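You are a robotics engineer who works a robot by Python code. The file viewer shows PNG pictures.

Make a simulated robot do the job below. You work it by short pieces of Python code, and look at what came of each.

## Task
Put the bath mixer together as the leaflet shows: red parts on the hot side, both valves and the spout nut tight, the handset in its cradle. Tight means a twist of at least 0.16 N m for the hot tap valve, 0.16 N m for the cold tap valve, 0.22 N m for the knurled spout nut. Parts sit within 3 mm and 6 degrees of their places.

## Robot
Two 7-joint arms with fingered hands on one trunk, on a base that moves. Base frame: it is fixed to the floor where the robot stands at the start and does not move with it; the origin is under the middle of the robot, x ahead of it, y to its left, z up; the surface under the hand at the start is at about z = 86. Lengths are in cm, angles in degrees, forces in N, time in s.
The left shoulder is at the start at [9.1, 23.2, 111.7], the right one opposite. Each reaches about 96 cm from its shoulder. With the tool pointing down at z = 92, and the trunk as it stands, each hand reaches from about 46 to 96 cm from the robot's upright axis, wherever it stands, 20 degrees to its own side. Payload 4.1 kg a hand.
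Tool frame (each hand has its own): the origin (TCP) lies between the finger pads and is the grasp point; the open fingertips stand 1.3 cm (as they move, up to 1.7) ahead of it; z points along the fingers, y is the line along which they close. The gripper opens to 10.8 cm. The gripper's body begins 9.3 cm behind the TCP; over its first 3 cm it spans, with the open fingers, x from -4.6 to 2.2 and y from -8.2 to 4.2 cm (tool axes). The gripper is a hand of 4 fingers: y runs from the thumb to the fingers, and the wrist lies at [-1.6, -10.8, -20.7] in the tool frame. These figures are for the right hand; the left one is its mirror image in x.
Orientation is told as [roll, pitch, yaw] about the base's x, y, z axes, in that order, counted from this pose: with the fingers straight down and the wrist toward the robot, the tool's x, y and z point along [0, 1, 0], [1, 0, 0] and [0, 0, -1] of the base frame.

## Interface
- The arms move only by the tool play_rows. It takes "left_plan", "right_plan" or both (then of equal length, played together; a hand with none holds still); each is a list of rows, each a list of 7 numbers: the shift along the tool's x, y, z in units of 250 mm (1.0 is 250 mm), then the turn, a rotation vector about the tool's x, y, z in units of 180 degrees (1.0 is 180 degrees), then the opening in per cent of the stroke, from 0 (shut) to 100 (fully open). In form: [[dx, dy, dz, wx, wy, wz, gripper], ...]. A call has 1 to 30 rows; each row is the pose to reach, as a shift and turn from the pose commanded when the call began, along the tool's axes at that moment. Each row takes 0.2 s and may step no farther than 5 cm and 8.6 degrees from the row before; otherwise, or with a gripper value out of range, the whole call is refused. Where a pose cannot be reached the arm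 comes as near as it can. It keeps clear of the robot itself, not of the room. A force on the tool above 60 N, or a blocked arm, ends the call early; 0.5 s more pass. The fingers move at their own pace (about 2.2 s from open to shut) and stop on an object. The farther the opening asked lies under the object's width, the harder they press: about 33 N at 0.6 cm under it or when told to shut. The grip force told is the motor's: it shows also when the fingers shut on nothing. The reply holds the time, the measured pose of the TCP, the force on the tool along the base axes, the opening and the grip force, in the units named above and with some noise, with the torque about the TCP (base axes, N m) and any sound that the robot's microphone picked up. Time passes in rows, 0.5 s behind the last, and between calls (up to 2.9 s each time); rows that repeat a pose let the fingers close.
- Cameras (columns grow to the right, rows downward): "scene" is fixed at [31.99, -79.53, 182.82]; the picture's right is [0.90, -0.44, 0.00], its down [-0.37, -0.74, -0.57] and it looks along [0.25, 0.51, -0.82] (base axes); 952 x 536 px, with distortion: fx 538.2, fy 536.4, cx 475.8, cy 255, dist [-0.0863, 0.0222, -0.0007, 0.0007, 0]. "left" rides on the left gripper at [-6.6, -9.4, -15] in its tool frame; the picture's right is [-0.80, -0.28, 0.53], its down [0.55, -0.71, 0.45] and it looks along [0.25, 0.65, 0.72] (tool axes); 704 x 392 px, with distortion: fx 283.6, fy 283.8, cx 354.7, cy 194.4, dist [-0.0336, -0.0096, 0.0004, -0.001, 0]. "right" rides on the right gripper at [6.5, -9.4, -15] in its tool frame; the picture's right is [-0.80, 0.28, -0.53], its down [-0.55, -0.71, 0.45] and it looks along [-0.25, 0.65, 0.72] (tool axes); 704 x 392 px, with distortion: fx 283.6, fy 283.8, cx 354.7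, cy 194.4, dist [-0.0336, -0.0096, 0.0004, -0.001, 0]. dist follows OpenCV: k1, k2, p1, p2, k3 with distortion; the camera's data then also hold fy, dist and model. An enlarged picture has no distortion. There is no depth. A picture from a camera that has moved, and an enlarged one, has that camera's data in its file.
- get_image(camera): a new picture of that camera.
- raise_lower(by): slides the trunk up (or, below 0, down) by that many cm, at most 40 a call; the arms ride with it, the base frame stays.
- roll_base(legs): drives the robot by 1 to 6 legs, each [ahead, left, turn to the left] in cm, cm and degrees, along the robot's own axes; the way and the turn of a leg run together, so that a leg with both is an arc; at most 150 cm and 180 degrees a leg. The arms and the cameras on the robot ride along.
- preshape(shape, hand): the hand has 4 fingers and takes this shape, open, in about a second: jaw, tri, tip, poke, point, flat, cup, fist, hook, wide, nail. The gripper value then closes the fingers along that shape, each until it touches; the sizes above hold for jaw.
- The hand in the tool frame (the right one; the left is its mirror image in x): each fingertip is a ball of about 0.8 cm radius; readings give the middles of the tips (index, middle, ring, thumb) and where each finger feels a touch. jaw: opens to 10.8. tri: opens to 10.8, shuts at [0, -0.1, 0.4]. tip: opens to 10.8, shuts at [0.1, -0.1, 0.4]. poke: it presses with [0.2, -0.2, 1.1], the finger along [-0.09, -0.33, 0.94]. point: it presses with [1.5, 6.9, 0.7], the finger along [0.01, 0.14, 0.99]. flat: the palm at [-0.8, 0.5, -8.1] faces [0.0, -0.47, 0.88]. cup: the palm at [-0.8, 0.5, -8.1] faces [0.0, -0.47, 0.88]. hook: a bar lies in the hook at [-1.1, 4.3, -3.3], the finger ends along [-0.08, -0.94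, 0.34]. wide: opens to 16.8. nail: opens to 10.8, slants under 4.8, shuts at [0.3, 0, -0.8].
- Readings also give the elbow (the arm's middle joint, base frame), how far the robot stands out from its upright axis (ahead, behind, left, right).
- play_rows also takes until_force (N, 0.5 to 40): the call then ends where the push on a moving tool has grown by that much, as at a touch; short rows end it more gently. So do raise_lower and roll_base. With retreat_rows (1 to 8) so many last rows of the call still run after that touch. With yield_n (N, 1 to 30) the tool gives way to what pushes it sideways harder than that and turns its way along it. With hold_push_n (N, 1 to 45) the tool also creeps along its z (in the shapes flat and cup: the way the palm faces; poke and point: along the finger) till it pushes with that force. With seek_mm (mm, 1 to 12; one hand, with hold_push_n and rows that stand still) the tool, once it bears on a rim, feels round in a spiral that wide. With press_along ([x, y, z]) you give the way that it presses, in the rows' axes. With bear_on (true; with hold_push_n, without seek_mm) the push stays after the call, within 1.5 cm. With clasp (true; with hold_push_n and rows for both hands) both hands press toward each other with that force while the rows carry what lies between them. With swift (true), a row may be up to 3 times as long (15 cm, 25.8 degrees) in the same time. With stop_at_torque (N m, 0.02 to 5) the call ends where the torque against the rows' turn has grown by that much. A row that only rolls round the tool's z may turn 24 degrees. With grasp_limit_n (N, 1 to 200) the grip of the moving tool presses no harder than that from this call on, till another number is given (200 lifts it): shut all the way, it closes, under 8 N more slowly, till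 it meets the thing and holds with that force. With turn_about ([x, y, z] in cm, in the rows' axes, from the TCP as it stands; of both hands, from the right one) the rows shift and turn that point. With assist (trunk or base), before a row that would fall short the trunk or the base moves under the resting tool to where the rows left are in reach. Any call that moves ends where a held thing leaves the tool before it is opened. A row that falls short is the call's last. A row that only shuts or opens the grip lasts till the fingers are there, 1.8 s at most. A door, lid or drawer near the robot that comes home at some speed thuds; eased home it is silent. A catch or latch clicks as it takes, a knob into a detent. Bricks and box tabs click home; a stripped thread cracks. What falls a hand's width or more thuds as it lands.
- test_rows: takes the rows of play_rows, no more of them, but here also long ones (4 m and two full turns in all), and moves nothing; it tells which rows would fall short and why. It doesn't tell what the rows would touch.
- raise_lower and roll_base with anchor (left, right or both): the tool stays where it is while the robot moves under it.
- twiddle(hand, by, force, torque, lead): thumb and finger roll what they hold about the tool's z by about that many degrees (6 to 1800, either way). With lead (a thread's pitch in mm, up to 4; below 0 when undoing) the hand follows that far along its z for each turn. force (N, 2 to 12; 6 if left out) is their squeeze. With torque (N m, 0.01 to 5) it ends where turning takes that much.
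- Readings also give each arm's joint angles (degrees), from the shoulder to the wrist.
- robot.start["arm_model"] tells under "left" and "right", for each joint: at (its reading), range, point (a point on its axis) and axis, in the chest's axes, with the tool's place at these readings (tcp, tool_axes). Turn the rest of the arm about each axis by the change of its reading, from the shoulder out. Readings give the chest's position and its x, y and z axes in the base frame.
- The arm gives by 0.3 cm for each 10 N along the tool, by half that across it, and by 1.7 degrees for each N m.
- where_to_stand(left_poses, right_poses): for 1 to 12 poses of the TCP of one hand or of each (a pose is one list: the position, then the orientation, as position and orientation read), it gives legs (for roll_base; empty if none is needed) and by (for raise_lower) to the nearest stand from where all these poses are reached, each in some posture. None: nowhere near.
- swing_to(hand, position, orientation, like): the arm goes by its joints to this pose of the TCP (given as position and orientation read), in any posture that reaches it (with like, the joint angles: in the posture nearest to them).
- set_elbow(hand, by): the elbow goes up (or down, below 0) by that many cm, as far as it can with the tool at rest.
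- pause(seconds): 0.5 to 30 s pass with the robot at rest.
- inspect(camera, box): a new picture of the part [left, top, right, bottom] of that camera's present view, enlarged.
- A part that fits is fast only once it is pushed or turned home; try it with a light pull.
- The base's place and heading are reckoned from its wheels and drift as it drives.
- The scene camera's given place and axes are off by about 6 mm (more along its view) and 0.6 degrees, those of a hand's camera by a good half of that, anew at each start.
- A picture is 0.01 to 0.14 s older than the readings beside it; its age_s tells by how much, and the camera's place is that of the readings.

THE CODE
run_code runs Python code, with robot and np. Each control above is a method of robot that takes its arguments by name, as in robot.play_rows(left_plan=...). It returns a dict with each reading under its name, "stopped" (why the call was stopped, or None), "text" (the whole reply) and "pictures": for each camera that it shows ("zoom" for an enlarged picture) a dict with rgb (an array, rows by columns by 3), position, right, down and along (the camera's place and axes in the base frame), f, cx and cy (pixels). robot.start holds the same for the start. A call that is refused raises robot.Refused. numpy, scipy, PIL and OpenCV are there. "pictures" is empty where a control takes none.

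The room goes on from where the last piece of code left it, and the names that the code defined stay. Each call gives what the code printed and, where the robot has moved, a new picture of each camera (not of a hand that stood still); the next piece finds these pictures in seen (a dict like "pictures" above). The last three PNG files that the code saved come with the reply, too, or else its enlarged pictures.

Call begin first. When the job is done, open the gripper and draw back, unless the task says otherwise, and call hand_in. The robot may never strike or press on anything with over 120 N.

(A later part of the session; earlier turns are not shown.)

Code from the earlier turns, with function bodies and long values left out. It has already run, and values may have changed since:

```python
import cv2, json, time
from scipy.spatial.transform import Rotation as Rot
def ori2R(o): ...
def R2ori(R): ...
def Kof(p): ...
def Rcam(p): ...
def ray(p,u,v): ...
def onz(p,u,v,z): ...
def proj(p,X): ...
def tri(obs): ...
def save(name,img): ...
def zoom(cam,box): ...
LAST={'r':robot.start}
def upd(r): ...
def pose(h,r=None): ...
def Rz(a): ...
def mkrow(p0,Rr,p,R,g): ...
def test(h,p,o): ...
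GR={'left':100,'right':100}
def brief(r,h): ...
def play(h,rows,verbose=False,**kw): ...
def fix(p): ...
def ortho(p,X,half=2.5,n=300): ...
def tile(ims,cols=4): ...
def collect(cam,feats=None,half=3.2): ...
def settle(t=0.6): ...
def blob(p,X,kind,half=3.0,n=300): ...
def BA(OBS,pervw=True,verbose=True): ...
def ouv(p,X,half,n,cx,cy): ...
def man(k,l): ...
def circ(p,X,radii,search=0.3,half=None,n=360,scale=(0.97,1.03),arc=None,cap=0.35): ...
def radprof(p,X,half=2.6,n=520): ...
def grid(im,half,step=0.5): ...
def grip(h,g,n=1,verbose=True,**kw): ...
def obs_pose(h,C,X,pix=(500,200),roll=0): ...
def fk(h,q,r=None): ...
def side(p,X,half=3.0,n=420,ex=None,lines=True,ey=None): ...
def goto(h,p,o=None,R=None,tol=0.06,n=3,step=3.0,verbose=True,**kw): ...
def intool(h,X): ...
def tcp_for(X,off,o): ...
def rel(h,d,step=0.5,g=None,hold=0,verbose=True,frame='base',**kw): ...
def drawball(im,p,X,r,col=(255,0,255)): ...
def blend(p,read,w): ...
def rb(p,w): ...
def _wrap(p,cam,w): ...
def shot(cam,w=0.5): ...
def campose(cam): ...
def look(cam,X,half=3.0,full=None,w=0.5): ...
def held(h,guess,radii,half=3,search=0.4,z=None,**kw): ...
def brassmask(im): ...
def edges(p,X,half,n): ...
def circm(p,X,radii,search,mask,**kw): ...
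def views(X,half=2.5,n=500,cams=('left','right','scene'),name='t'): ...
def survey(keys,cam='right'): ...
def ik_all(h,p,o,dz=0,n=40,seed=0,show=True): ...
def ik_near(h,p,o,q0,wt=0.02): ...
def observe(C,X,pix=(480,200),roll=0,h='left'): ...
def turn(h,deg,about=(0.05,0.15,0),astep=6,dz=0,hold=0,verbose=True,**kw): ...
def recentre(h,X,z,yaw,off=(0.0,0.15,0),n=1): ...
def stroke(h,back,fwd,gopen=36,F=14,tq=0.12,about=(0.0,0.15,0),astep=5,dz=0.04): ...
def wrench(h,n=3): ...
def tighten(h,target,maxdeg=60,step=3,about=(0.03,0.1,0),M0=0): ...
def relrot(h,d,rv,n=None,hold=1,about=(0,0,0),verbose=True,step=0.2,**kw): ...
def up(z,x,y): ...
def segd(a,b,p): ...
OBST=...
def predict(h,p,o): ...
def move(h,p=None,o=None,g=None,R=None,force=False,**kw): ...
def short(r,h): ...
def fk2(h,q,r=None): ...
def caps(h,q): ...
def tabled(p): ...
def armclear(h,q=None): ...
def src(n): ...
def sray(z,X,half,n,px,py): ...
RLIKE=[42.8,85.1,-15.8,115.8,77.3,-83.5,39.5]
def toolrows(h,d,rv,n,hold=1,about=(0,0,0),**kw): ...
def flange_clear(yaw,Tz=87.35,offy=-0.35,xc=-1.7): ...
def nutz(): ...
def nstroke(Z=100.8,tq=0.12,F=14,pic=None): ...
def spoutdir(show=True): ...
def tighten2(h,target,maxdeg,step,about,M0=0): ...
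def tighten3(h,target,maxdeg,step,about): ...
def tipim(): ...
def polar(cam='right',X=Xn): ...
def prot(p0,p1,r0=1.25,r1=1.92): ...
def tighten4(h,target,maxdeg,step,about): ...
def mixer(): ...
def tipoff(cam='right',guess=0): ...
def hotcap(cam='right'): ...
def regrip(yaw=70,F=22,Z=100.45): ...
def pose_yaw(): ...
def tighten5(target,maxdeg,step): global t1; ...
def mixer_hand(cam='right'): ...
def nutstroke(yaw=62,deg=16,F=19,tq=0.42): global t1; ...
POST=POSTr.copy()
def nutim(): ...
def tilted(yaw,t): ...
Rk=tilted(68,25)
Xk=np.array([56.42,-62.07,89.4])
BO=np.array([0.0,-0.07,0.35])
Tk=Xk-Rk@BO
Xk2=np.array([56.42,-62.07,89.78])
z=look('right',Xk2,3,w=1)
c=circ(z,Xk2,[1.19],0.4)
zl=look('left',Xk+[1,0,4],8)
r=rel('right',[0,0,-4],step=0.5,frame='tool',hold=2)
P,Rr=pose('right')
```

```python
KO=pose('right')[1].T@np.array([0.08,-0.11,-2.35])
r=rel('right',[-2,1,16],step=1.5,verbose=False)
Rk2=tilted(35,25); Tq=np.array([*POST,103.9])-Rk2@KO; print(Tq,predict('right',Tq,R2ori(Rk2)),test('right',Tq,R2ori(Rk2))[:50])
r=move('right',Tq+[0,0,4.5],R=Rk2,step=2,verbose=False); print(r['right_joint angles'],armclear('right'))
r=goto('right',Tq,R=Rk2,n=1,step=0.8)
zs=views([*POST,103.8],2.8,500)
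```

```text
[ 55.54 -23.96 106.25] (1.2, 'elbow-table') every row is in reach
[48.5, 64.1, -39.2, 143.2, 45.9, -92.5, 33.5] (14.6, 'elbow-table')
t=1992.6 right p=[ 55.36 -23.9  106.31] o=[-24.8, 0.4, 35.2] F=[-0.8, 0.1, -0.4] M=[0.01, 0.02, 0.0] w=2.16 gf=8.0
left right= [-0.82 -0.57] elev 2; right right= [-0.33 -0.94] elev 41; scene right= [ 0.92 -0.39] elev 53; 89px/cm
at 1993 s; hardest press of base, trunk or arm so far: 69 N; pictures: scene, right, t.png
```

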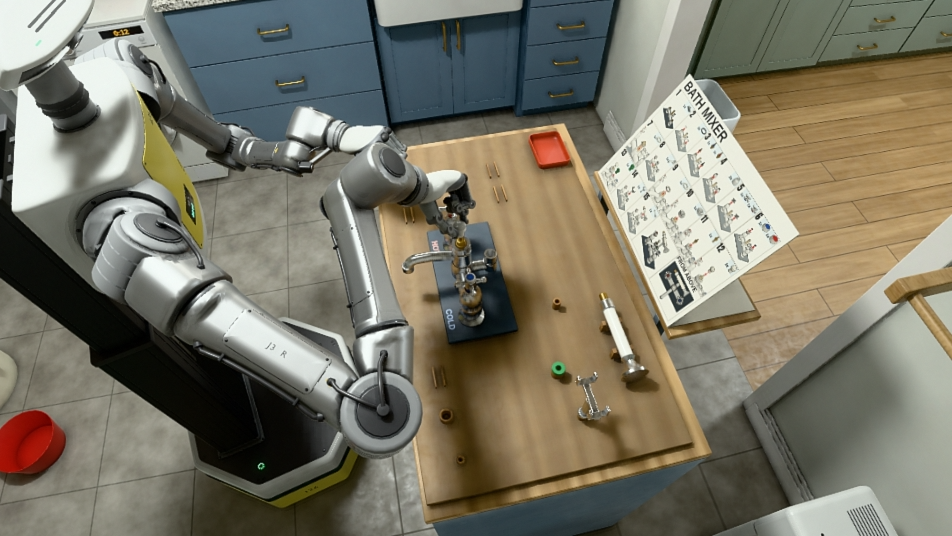

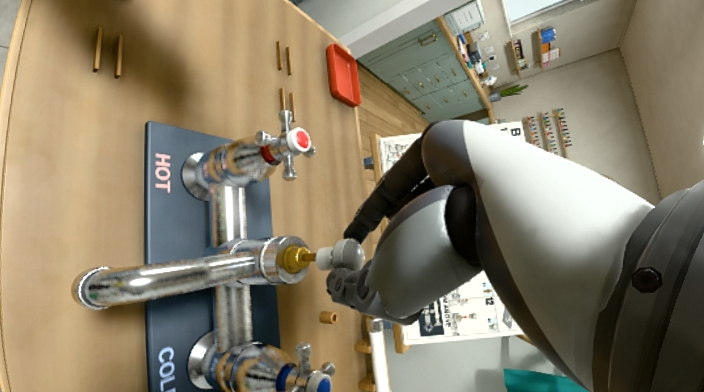

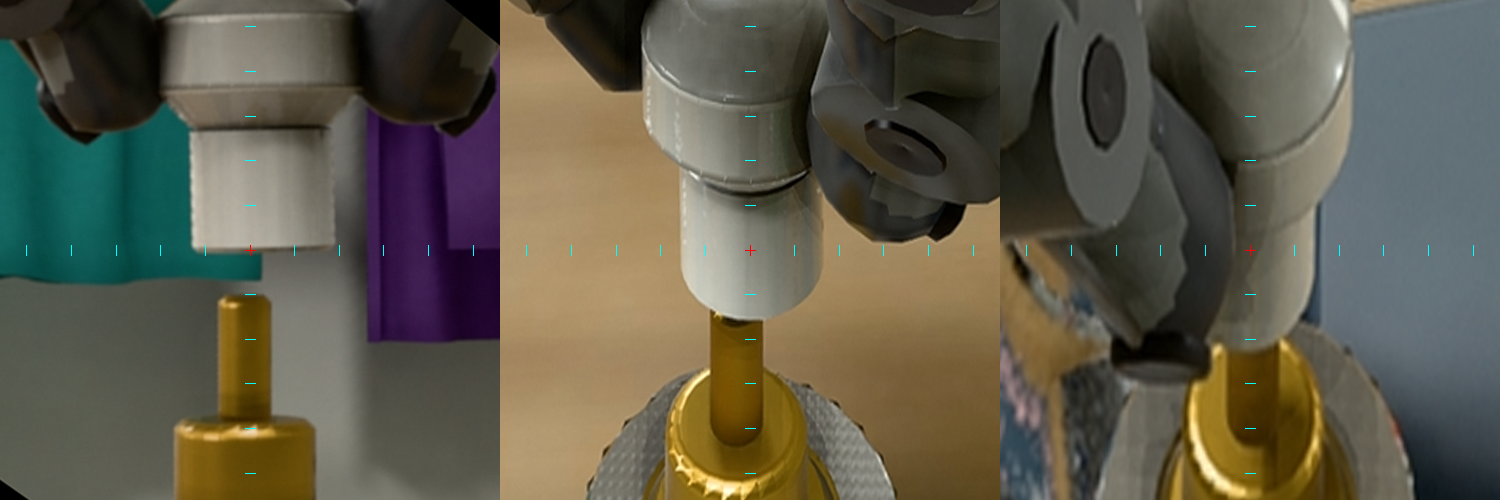

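```python
r=rel('right',[0.17,0.125,-0.3],step=0.1,hold=2); print(r['right_joint angles'],armclear('right'))
zs=views([*POST,103.5],2.0,500)
```

```text
t=1994.3 right p=[ 55.63 -23.86 106.02] o=[-24.8, 0.3, 35.2] F=[0.11, -0.21, 0.04] M=[0.01, 0.0, -0.01] w=2.16 gf=7.6 | right_touch: [[-0.02, 1.07, 0.35], -, -, [-0.13, -1.29, 0.3]]
[43.7, 62.2, -43.1, 142.3, 38.4, -90.2, 33.1] (11.8, 'elbow-table')
left right= [-0.82 -0.57] elev 2; right right= [-0.33 -0.94] elev 41; scene right= [ 0.92 -0.39] elev 53; 125px/cm
at 1994 s; hardest press of base, trunk or arm so far: 69 N; pictures: scene, t.png
```

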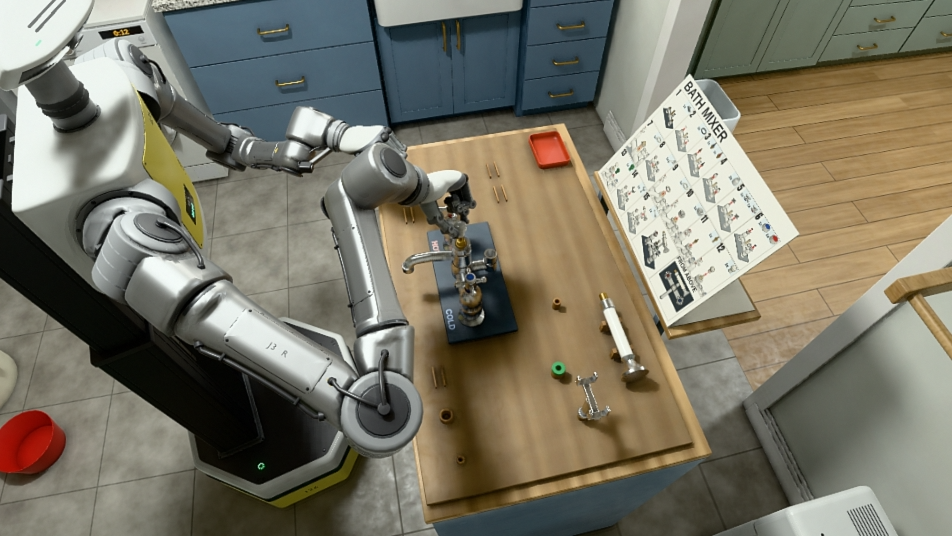

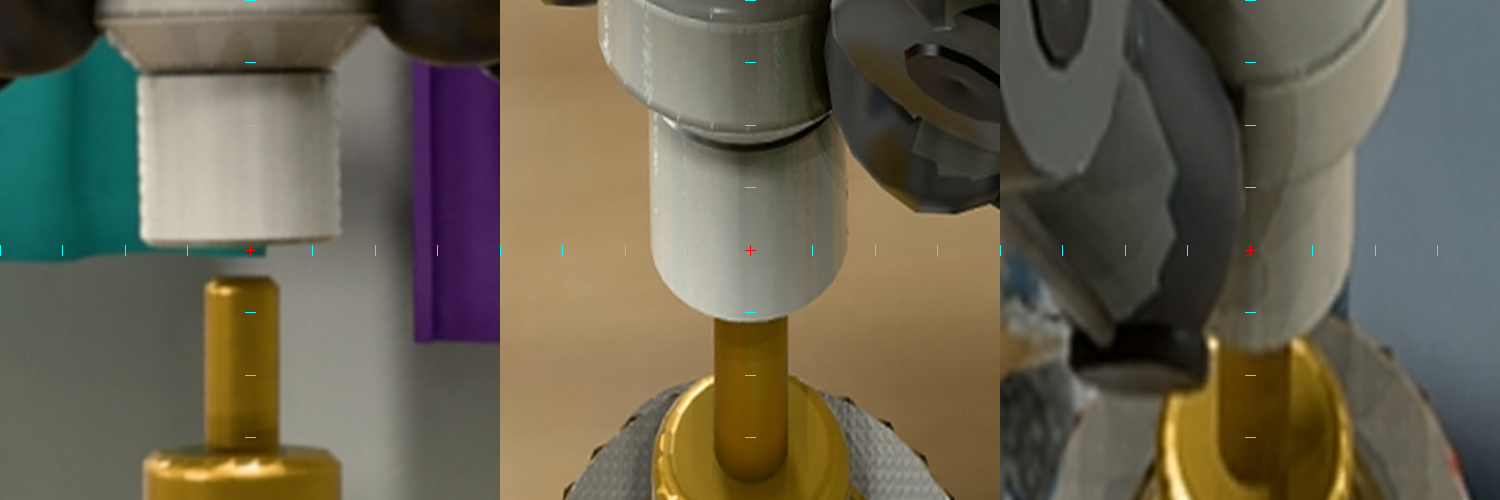

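```python
def heard(r): return [l for l in r['text'].split('\n') if 'heard' in l]
r=rel('right',[0,0,-1.75],step=0.06,until_force=3); print(heard(r),r['right_joint angles'],armclear('right'))
zs=views([*POST,103.0],2.5,500)
```

```text
t=2000.8 right p=[ 55.59 -23.63 104.36] o=[-24.8, 0.3, 35.2] F=[-0.1, -0.1, 1.4] M=[0.01, -0.02, 0.0] w=2.11 gf=7.7 | right_touch: [[0.05, 1.1, 0.4], -, -, [-0.02, -1.31, 0.25]]
[] [41.9, 61.4, -44.6, 141.9, 35.4, -89.2, 33.1] (10.8, 'elbow-table')
left right= [-0.82 -0.57] elev 3; right right= [-0.34 -0.94] elev 39; scene right= [ 0.92 -0.39] elev 53; 100px/cm
at 2001 s; hardest press of base, trunk or arm so far: 69 N; pictures: scene, right, t.png
```

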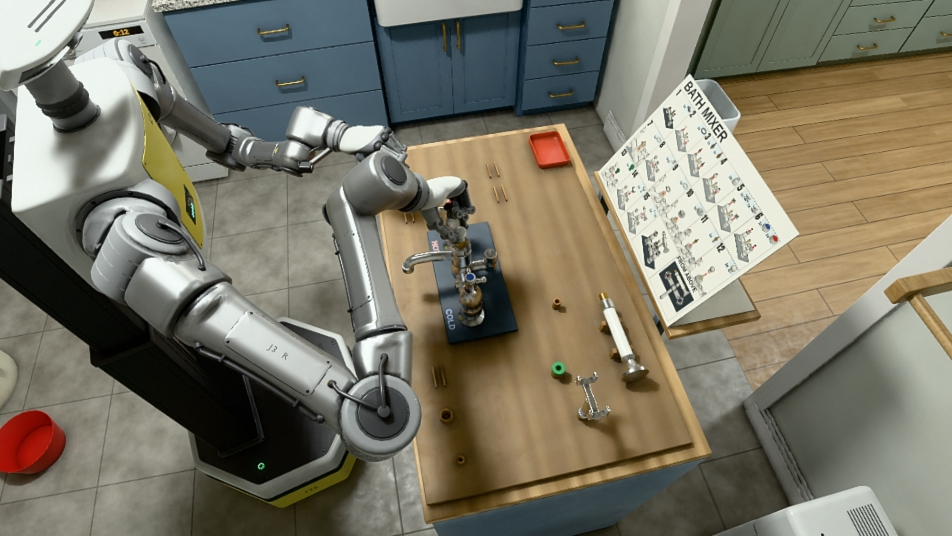

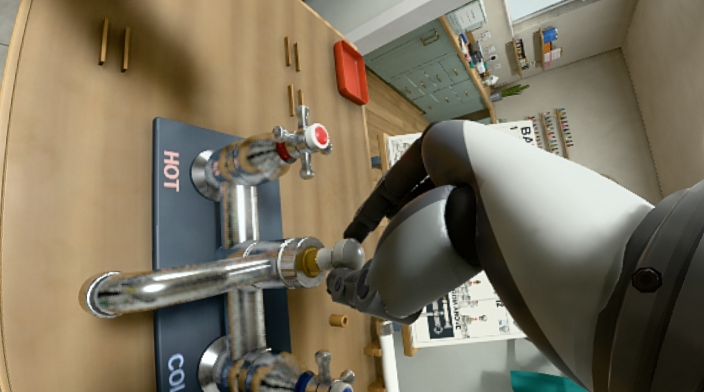

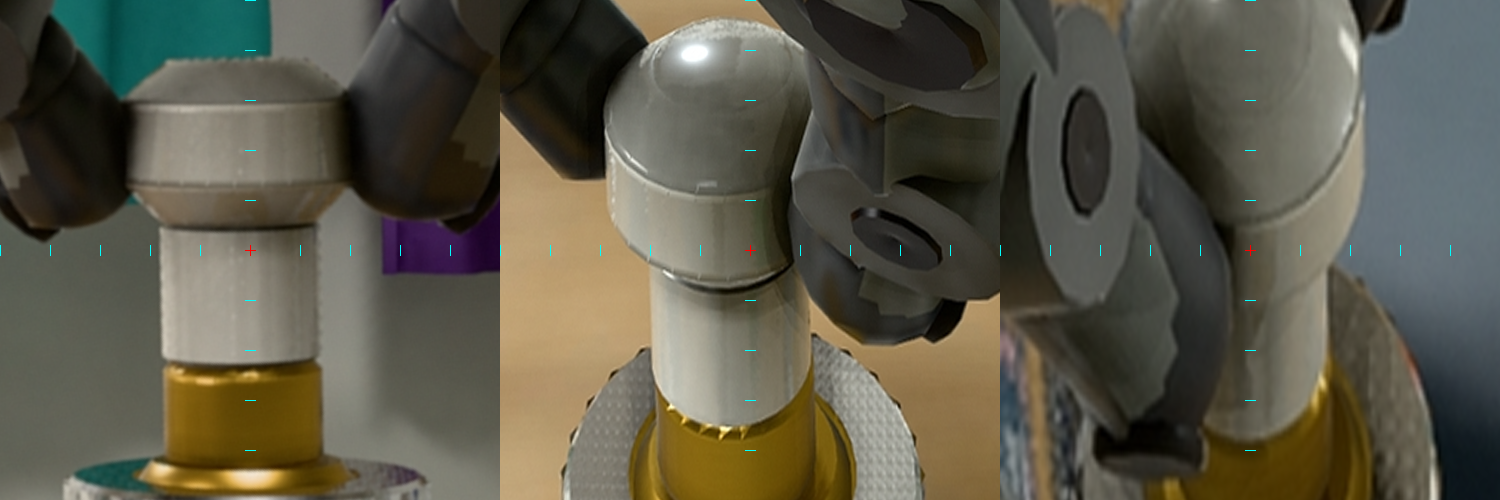

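```python
r=grip('right',0,3,grasp_limit_n=13,verbose=False); print(heard(r))
r=rel('right',[0.0,-0.04,-0.6],step=0.03,until_force=8); print(heard(r))
r=settle(); print(short(r,'right')[:150],heard(r))
zs=views([*POST,103.0],2.5,500)
```

```text
[]
t=2005.7 right p=[ 55.46 -23.83 104.29] o=[-24.9, 0.1, 35.0] F=[0.5, -0.6, 3.6] M=[0.01, -0.03, 0.01] w=1.97 gf=13.1 STOP:stopped in row 16 (right hand): the force on the tool changed by as much as was asked; the commanded pose now lies on the row's line, as far along as the tool got | heard: snap | right_touch: [[0.11, 1.2, 0.38], -, -, [-0.13, -1.26, 0.29]]
['heard: snap']
t=2006.3 right p=[ 55.49 -23.79 104.28] o=[-25.1, 0.2, 35.0] F=[-0.08, -0.88, 5.07] M=[0.01, -0.01, 0.01] w=1.98 gf=13.4 | right_touch: [[0.07, 1.02,  []
left right= [-0.82 -0.57] elev 3; right right= [-0.34 -0.94] elev 38; scene right= [ 0.92 -0.39] elev 53; 100px/cm
at 2006 s; hardest press of base, trunk or arm so far: 69 N; pictures: scene, t.png
```

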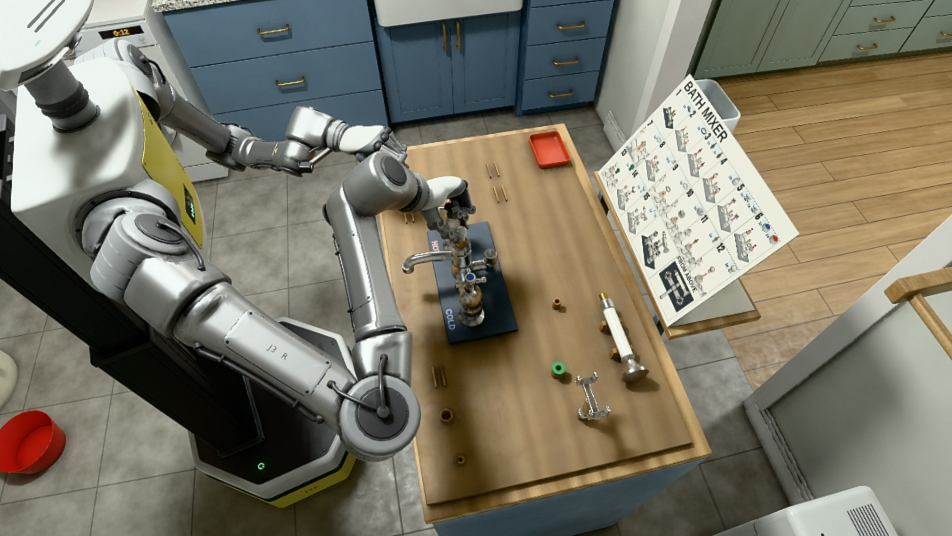

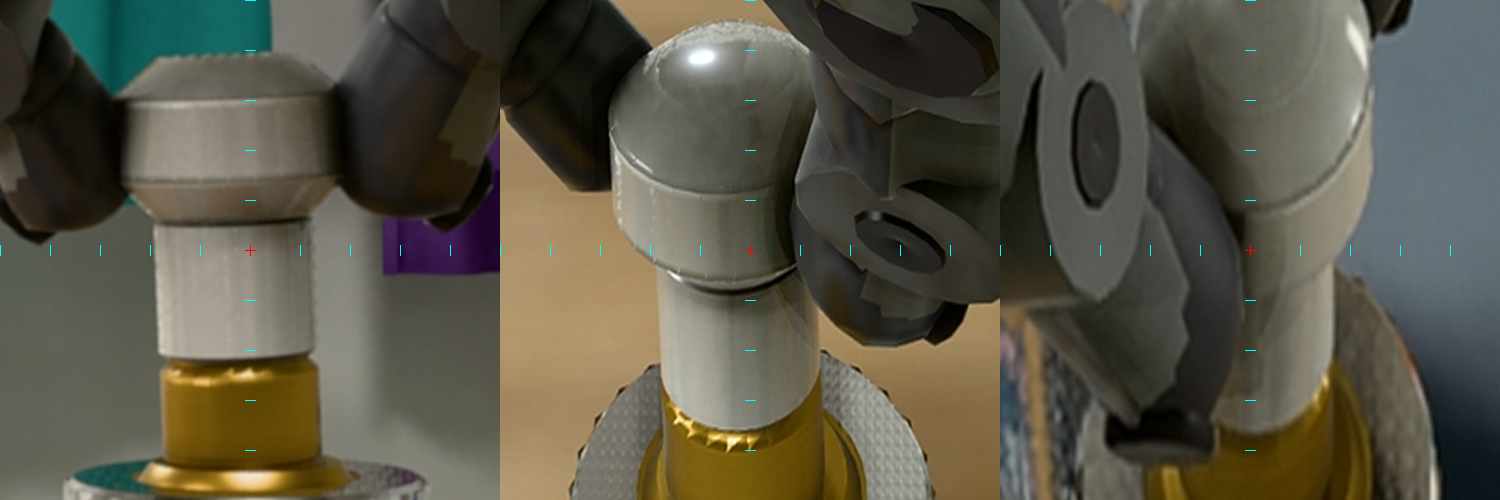

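```python
r=rel('right',[0.0,0,-0.4],step=0.03,until_force=6); print(heard(r))
r=rel('right',[0,0,0.3],step=0.1,hold=2)
r=rel('right',[0,0,0.6],step=0.04,until_force=3,hold=1); print(heard(r))
z=look('left',[*POST,102.5],3.2); save('t',side(z,[*POST,102.5],2.8,600))
```

```text
t=2009.7 right p=[ 55.58 -23.72 104.43] o=[-25.1, 0.1, 35.0] F=[-1.1, -1.1, 3.4] M=[-0.02, 0.05, -0.01] w=2.13 gf=12.9 STOP:stopped in row 14 (right hand): the force on the tool changed by as much as was asked; the commanded pose now lies on the row's line, as far along as the tool got | right_touch: [[0.08, 1.13, 0.37], -, -, [-0.1, -1.25, 0.37]]
[]
t=2011.2 right p=[ 55.66 -23.77 104.48] o=[-25.1, 0.1, 35.0] F=[-0.02, -0.06, -0.71] M=[-0.01, 0.01, 0.02] w=2.13 gf=13.0 | right_touch: [[0.16, 1.09, 0.39], -, -, [-0.08, -1.27, 0.29]]
t=2014.9 right p=[ 55.43 -23.63 105.23] o=[-25.1, 0.1, 35.0] F=[0.1, 0.2, -0.1] M=[-0.02, 0.03, 0.02] w=2.03 gf=13.1 | right_touch: [[0.08, 1.15, 0.39], -, -, [-0.08, -1.25, 0.31]]
[]
at 2015 s; hardest press of base, trunk or arm so far: 69 N; pictures: scene, right, t.png
```

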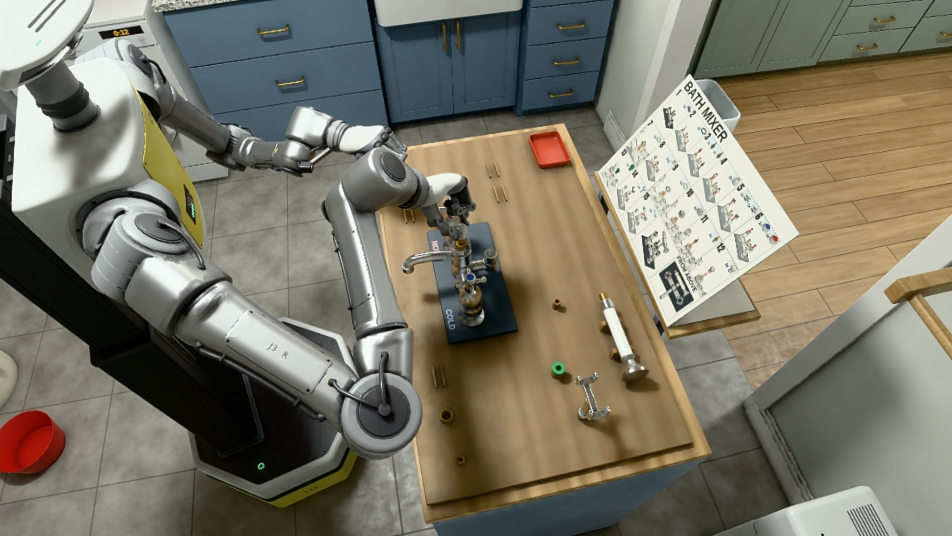

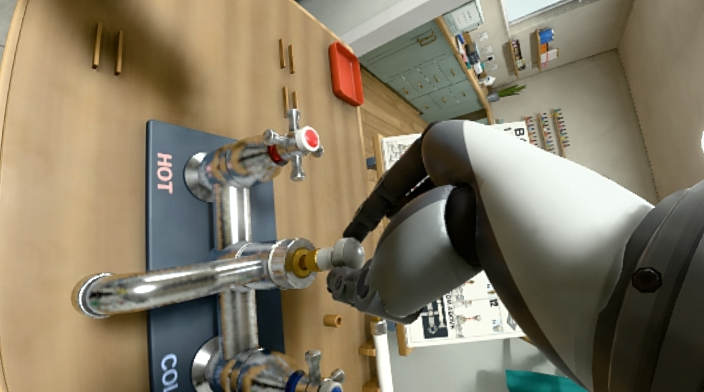

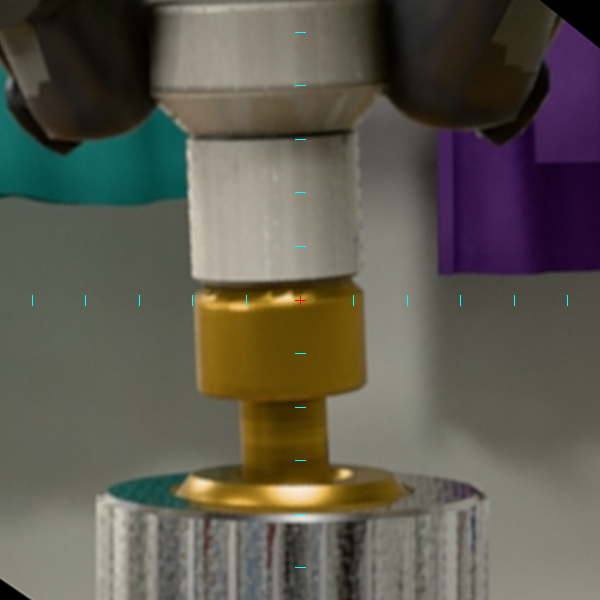

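```python
r=rel('right',[-0.03,-0.1,-0.4],step=0.06,until_force=4)
r=rel('right',[0,0,-0.9],step=0.04,until_force=11); print(heard(r))
r=rel('right',[0,0,0.15],step=0.08,hold=1)
r=grip('right',36,5); print(heard(r))
r=rel('right',[0,0,5],step=0.5,until_force=3)
zs=views([*POST,102.5],2.8,500)
```

```text
t=2016.8 right p=[ 55.65 -23.83 104.7 ] o=[-25.0, 0.1, 34.9] F=[0.1, -0.6, -0.9] M=[0.02, 0.01, 0.04] w=2.03 gf=12.7 | right_touch: [[0.15, 1.29, 0.44], -, -, [-0.16, -1.21, 0.29]]
t=2021.9 right p=[ 55.65 -23.85 104.26] o=[-25.1, -0.1, 34.9] F=[-1.0, -1.2, 8.8] M=[-0.02, 0.02, -0.01] w=2.12 gf=12.7 | right_touch: [[0.17, 1.1, 0.43], -, -, [-0.12, -1.28, 0.25]]
[]
t=2023.0 right p=[ 55.65 -23.86 104.26] o=[-25.1, 0.0, 34.9] F=[-1.3, -1.5, 7.6] M=[0.02, 0.05, 0.0] w=2.17 gf=13.1 | right_touch: [[0.14, 1.09, 0.36], -, -, [-0.13, -1.33, 0.4]]
t=2026.2 right p=[ 55.67 -23.78 104.38] o=[-25.1, 0.1, 35.0] F=[-0.18, 0.11, 0.1] M=[-0.02, 0.04, -0.01] w=4.03 gf=0.0 | right joints allow a turn about the tool's z of: [40.0, -240.0] | hardest press of base, trunk or arm so far: 69 N | stops so far: 1 [[0.02, 2.71, 0.34], [-0.91, -0.43, -5.08], [-2.69, -0.61, -5.98], [-0.2, -2.9, 0.23]]
[]
t=2028.7 right p=[ 55.56 -23.9  109.01] o=[-25.1, 0.1, 35.0] F=[0.0, 0.0, 0.2] M=[0.0, 0.02, 0.0] w=4.03 gf=0.0
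left right= [-0.82 -0.57] elev 4; right right= [-0.33 -0.94] elev 49; scene right= [ 0.92 -0.39] elev 53; 89px/cm
at 2029 s; hardest press of base, trunk or arm so far: 69 N; pictures: scene, right, t.png
```

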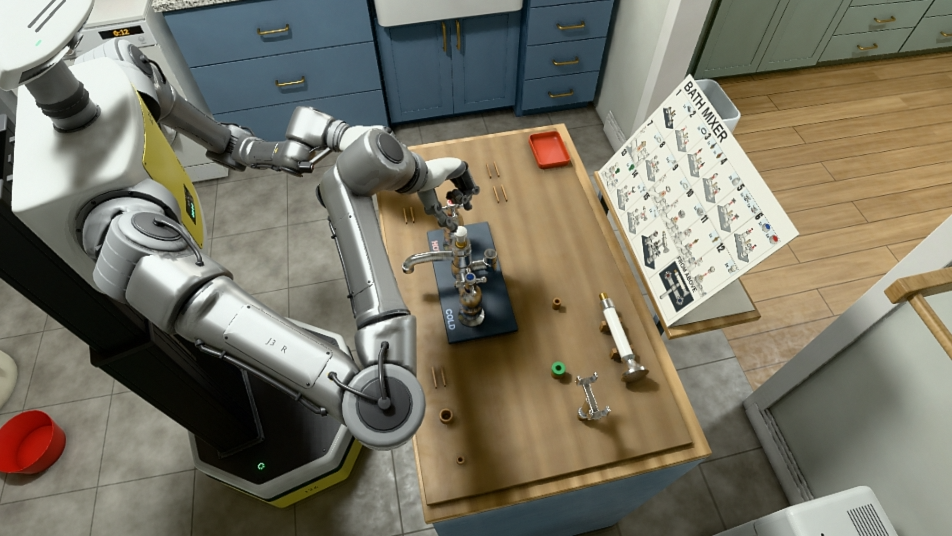

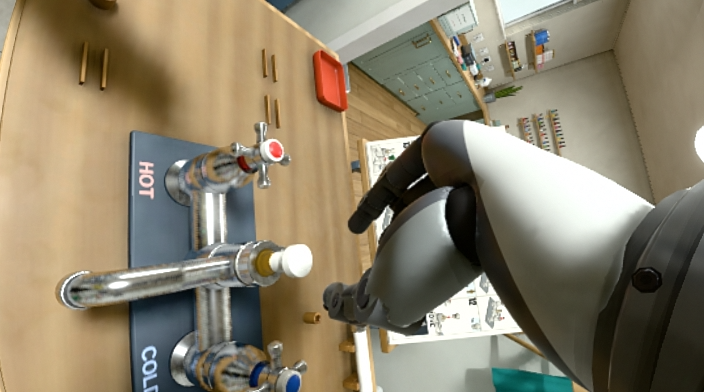

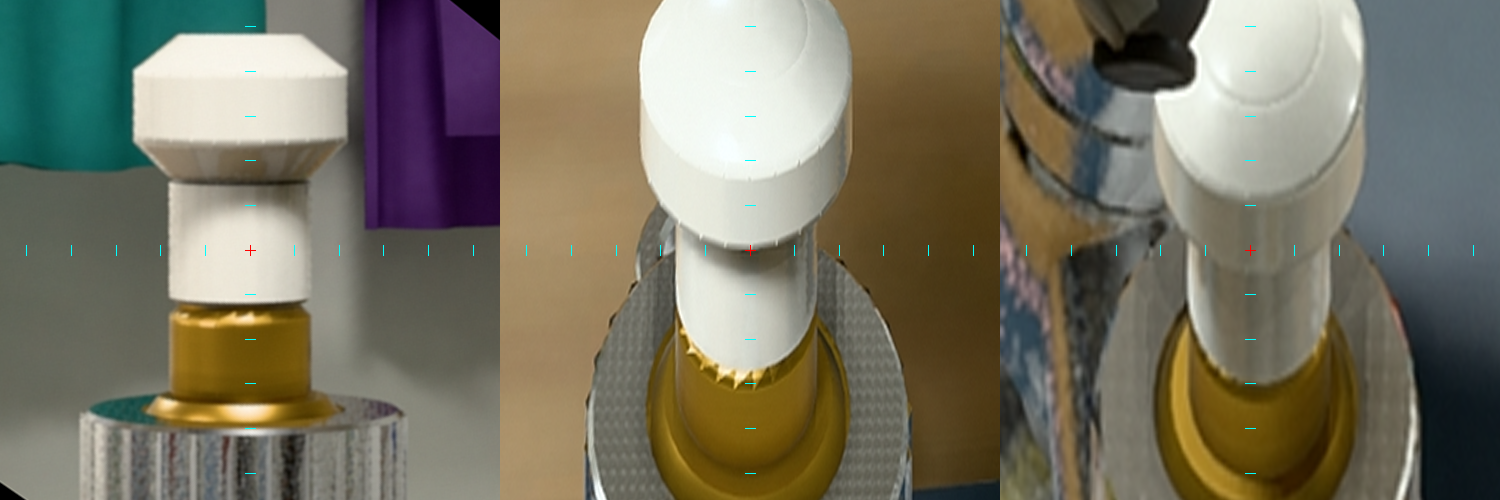

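```python
OBST['post']=([55.6,-24.1,102.5],2.6)
r=move('right',[63,-27,113],[0,0,40],verbose=False); settle()
Xs=np.array([61.22,-25.51,95.79]); zr=look('right',Xs,2.5); cr=circ(zr,Xs,[0.88,1.24],0.4); print(cr['X'],cr['s'])
r=move('right',[63,-48,108],[0,0,5],verbose=False)
r=robot.preshape(shape='tri',hand='right'); LAST['r']=r; GR['right']=100; r=grip('right',36,5,verbose=False)
print(predict('right',[62.67,-50.75,89.9],[0,0,3]))
r=goto('right',[62.67,-50.0,101],[0,0,3],n=0); print(LAST['r']['right_joint angles'],armclear('right'))
Xg=np.array([62.67,-50.75,89.9]); zs=views(Xg+[0,0,-0.5],2.5,500,cams=('right','scene','left'))
cs=[circ(p,Xg,[0.5,1.25],0.4,scale=(0.94,1.06)) for p in zs[:2]]; print([(c['X'],c['s']) for c in cs]); save('t2',tile([c['im'] for c in cs]+[cr['im']],3))
```

```text
[ 61.21 -25.55  95.79] 0.958
(5.7, 'wrist-cradle')
t=2038.6 right p=[ 62.59 -50.11 101.32] o=[0.2, 0.2, 2.8] F=[0.2, -0.3, 0.2] M=[0.0, 0.0, 0.02] w=3.97 gf=0.1
[22.7, 75.7, -18.9, 108.3, 62.1, -63.9, 29.5] (14.3, 'cam-cold')
right right= [-0.58 -0.82] elev 67; scene right= [ 0.68 -0.73] elev 66; left right= [-0.9  -0.44] elev 14; 100px/cm
[(array([ 62.61, -50.81,  89.9 ]), np.float64(1.0)), (array([ 62.67, -50.76,  89.9 ]), np.float64(1.0))]
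at 2039 s; hardest press of base, trunk or arm so far: 69 N; pictures: scene, right, t.png, t2.png
```

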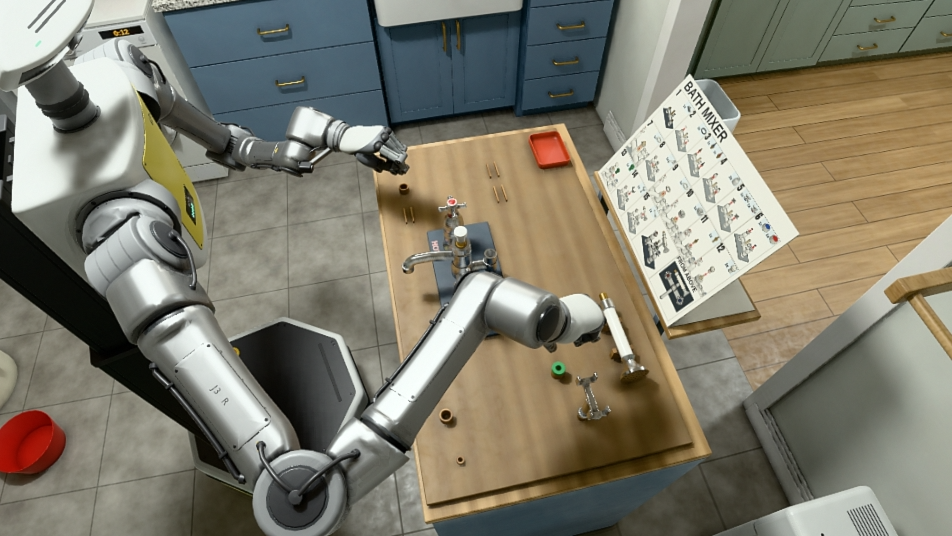

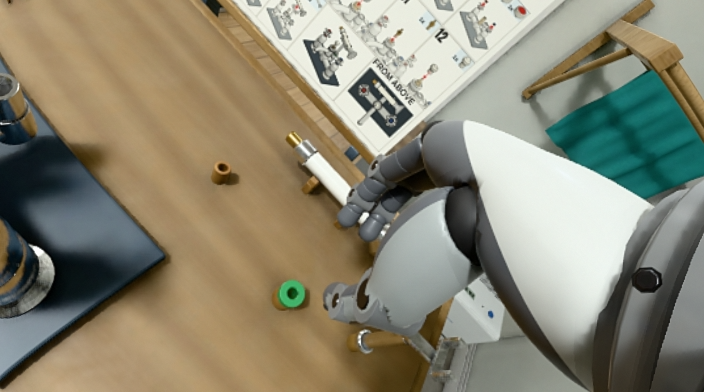

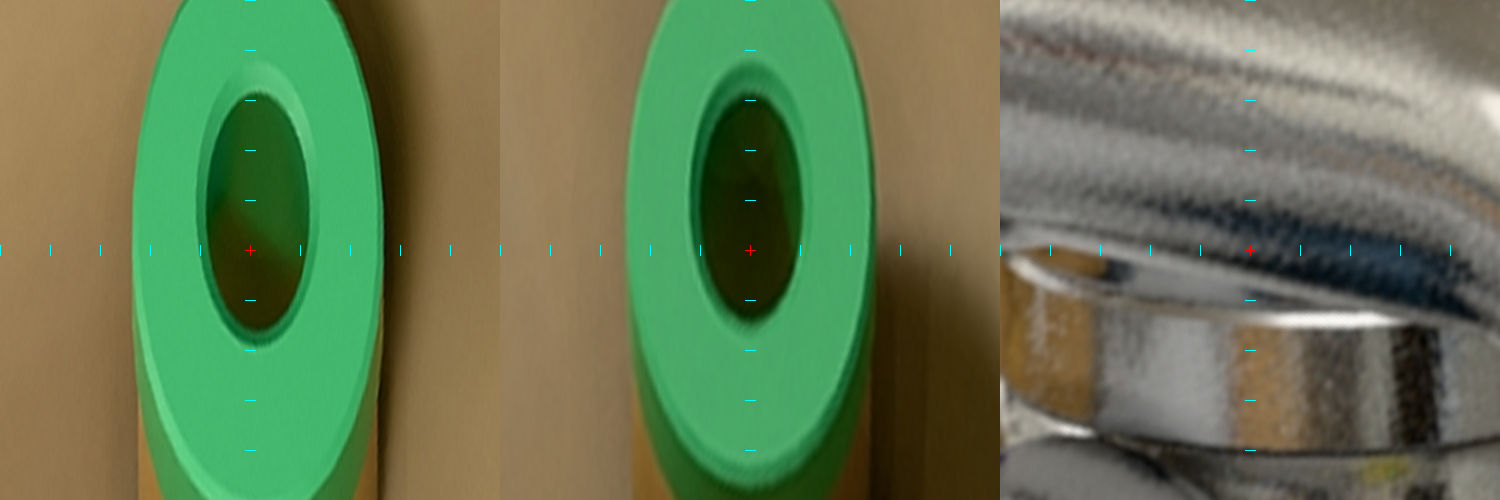

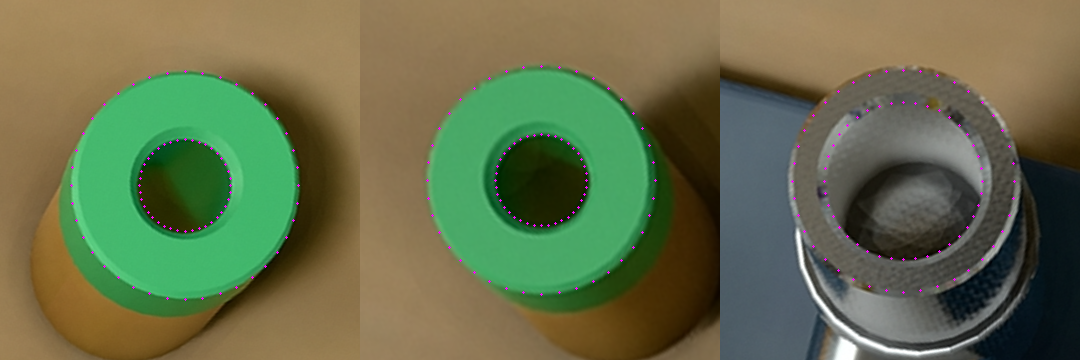

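```python
SOCK=np.array([61.21,-25.54]); Xg=np.array([62.65,-50.78,89.93]); o=[0,0,3]
r=goto('right',tcp_for([62.65,-50.78,93.5],(0,0.1,0),o),o,n=0,step=0.7,until_force=2.5)
zl=look('left',[62.5,-54,97],8); zs=look('scene',[62.5,-54,97],8)
r=goto('right',tcp_for([62.65,-50.78,91.3],(0,0.1,0),o),o,n=1,step=0.4,until_force=2.5)
z=look('right',Xg,3,w=1); c=circ(z,Xg,[0.6,1.24],0.4); print(intool('right',c['X']),c['s'])
zs2=look('scene',[62.5,-54,97],8)
save('t',tile([grid(ortho(zs,[62.2,-57,99.2],7,560),7,1),grid(ortho(zs2,[62.2,-57,99.2],7,560),7,1),cv2.resize(c['im'],(560,560))],3))
```

```text
t=2042.2 right p=[ 62.49 -50.82  93.36] o=[-0.1, -0.2, 3.0] F=[-0.3, 0.1, 0.6] M=[-0.04, -0.01, 0.0] w=3.97 gf=0.0
t=2044.8 right p=[ 62.38 -50.71  91.13] o=[0.1, 0.0, 3.0] F=[-0.4, -0.8, -0.6] M=[0.01, -0.02, -0.01] w=3.97 gf=0.0
[-0.01  0.21  1.2 ] 1.0
at 2045 s; hardest press of base, trunk or arm so far: 69 N; pictures: scene, right, t.png
```

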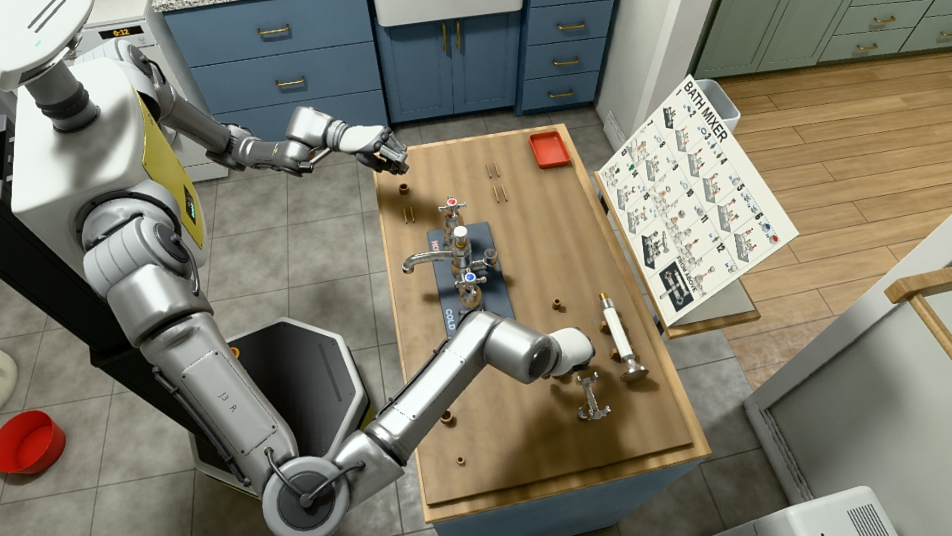

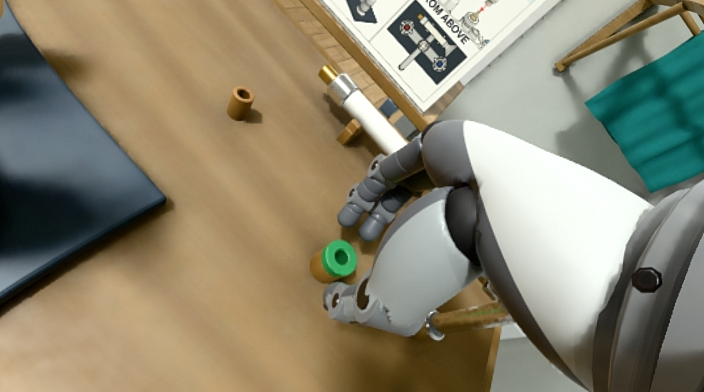

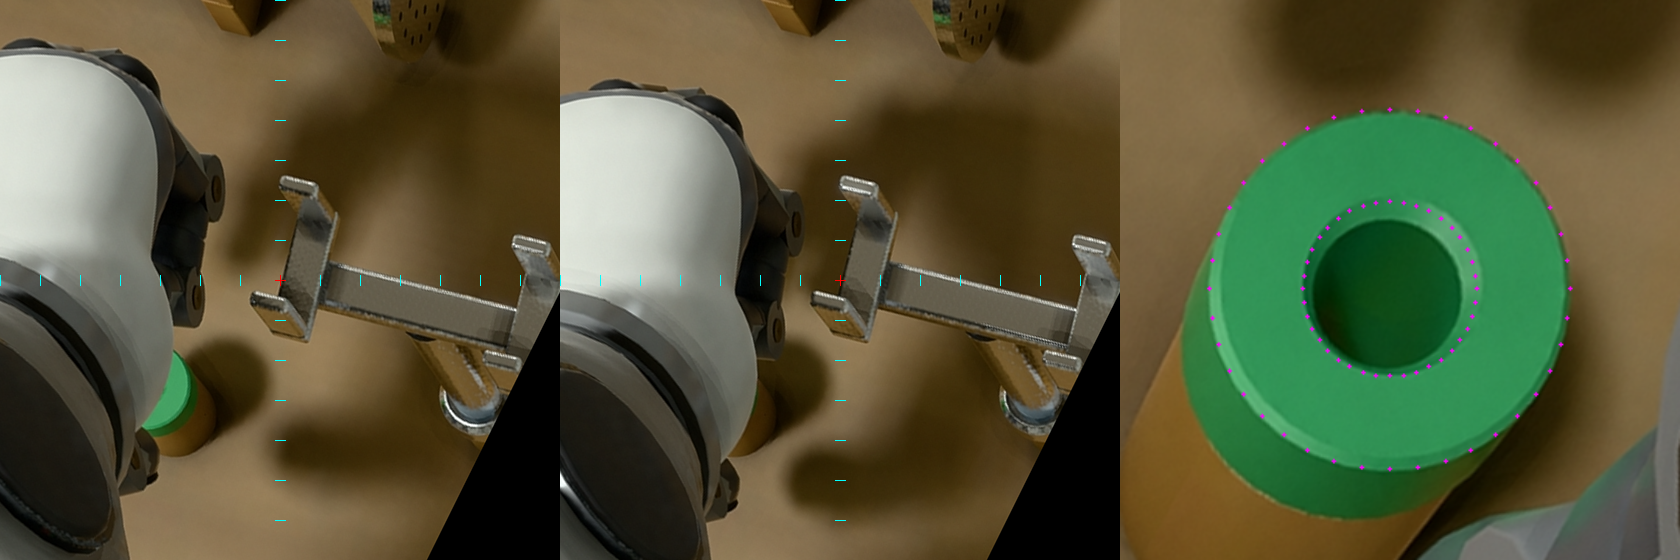

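```python
r=rel('right',[0,0.22,1.08],step=0.2,frame='tool',hold=2,until_force=2.5)
z=look('right',Xg,3,w=1); c=circ(z,Xg,[0.6,1.24],0.4); t=intool('right',c['X']); print(t)
if abs(t[0])>0.1 or abs(t[1])>0.14 or abs(t[2]-0.12)>0.12: r=rel('right',[t[0],t[1],t[2]-0.12],step=0.1,frame='tool',hold=2)
r=grip('right',0,9,grasp_limit_n=7); Zg=pose('right')[0][2]
r=rel('right',[0,0,3.4],step=0.2,until_force=4,hold=2)
c=held('right',[0,0,Zg-89.93],[0.6,1.24]); print(c['t'],c['s']); GT=c['t']
P=pose('right')[0]; zs=views(P+[0,0,-1],2.5,500,cams=('right','left'))
```

```text
t=2046.6 right p=[ 62.56 -50.74  90.2 ] o=[0.1, 0.0, 3.0] F=[0.26, 0.04, -0.24] M=[0.01, 0.03, -0.01] w=3.97 gf=0.1
[-0.05  0.03  0.27]
t=2047.5 right p=[ 62.68 -50.7   90.04] o=[0.1, 0.0, 3.0] F=[0.16, -0.16, 0.19] M=[0.02, -0.02, 0.02] w=3.97 gf=0.0
t=2050.6 right p=[ 62.69 -50.7   90.07] o=[0.1, 0.0, 3.0] F=[0.29, -0.21, 0.51] M=[-0.03, -0.02, -0.03] w=1.74 gf=5.8 | right joints allow a turn about the tool's z of: [150.0, -180.0] | hardest press of base, trunk or arm so far: 69 N | stops so far: 1 | right_touch: [[0.81, 0.83, 0.54], [-0.59, 0.91, 0.36], -, [0.01, -1.42, 0.27]] [[0.91, 1.42, 0.5], [-1.0, 1.39, 0.37], [-2.74, -0.49, -7.07], [-0.08, -2.02, 0.34]]
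t=2054.9 right p=[ 62.66 -50.82  93.63] o=[0.1, 0.0, 3.0] F=[0.48, 0.09, -0.2] M=[0.0, 0.01, -0.01] w=1.69 gf=6.9 | right_touch: [[0.81, 0.93, 0.42], [-0.57, 0.89, 0.43], -, [0.17, -1.43, 0.37]]
[ 0.06 -0.08  0.14] 1.034
right right= [-0.54 -0.84] elev 55; left right= [-0.9  -0.44] elev 11; 100px/cm
at 2055 s; hardest press of base, trunk or arm so far: 69 N; pictures: scene, right, t.png
```

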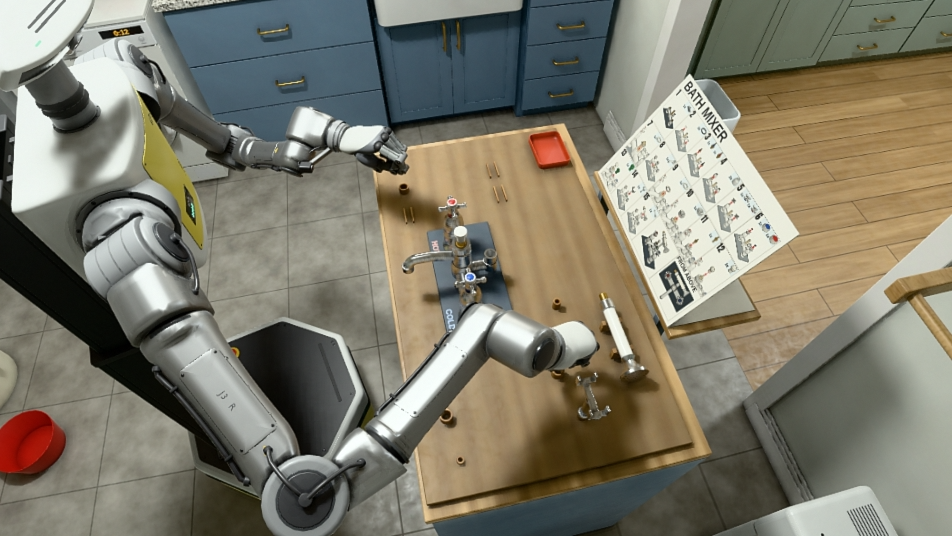

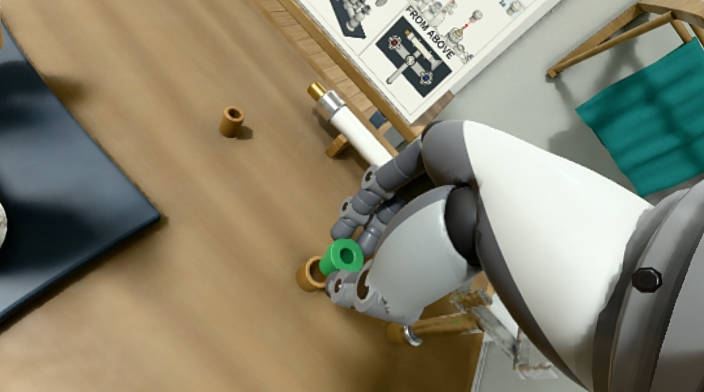

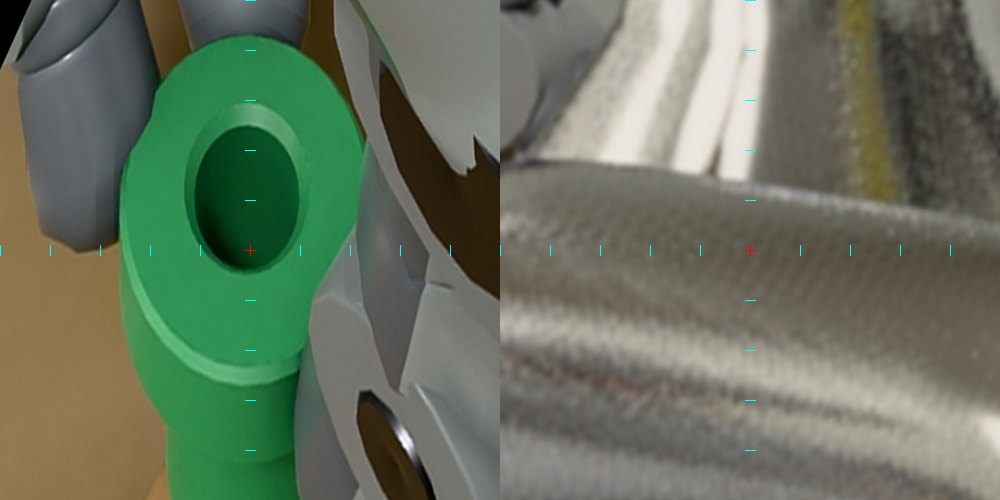

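```python
r=rel('right',[0,1.0,16],step=1.5,verbose=False)
o=[0,0,72]; GT2=np.array([0.05,-0.08,0])
for zz in (99.3,96.6): print(predict('right',[*SOCK,zz],o))
r=move('right',tcp_for([SOCK[0]+1,SOCK[1]-0.25,110],GT2,o),o,step=2,verbose=False); print(r['right_joint angles'],armclear('right'))
r=move('right',tcp_for([SOCK[0]+1,SOCK[1]-0.25,103],GT2,o),o,step=1,until_force=3,verbose=False)
r=goto('right',tcp_for([*SOCK,99.5],GT2,o),o,n=1,step=0.6,until_force=3); print(armclear('right'))
zs=views([*SOCK,97.2],3,500)
```

```text
(8.8, 'elbow-table')
(5.8, 'cam-cold')
[50.7, 60.5, -25.2, 107.3, 96.9, -82.6, -21.3] (15.2, 'elbow-table')
t=2067.6 right p=[ 61.16 -25.54  99.32] o=[0.0, -0.5, 72.2] F=[-0.3, 0.5, -0.3] M=[0.03, 0.0, 0.0] w=1.72 gf=7.3
(8.8, 'cam-cold')
left right= [-0.76 -0.65] elev 11; right right= [ 0.59 -0.8 ] elev 56; scene right= [ 0.88 -0.48] elev 54; 83px/cm
at 2068 s; hardest press of base, trunk or arm so far: 69 N; pictures: scene, right, t.png
```

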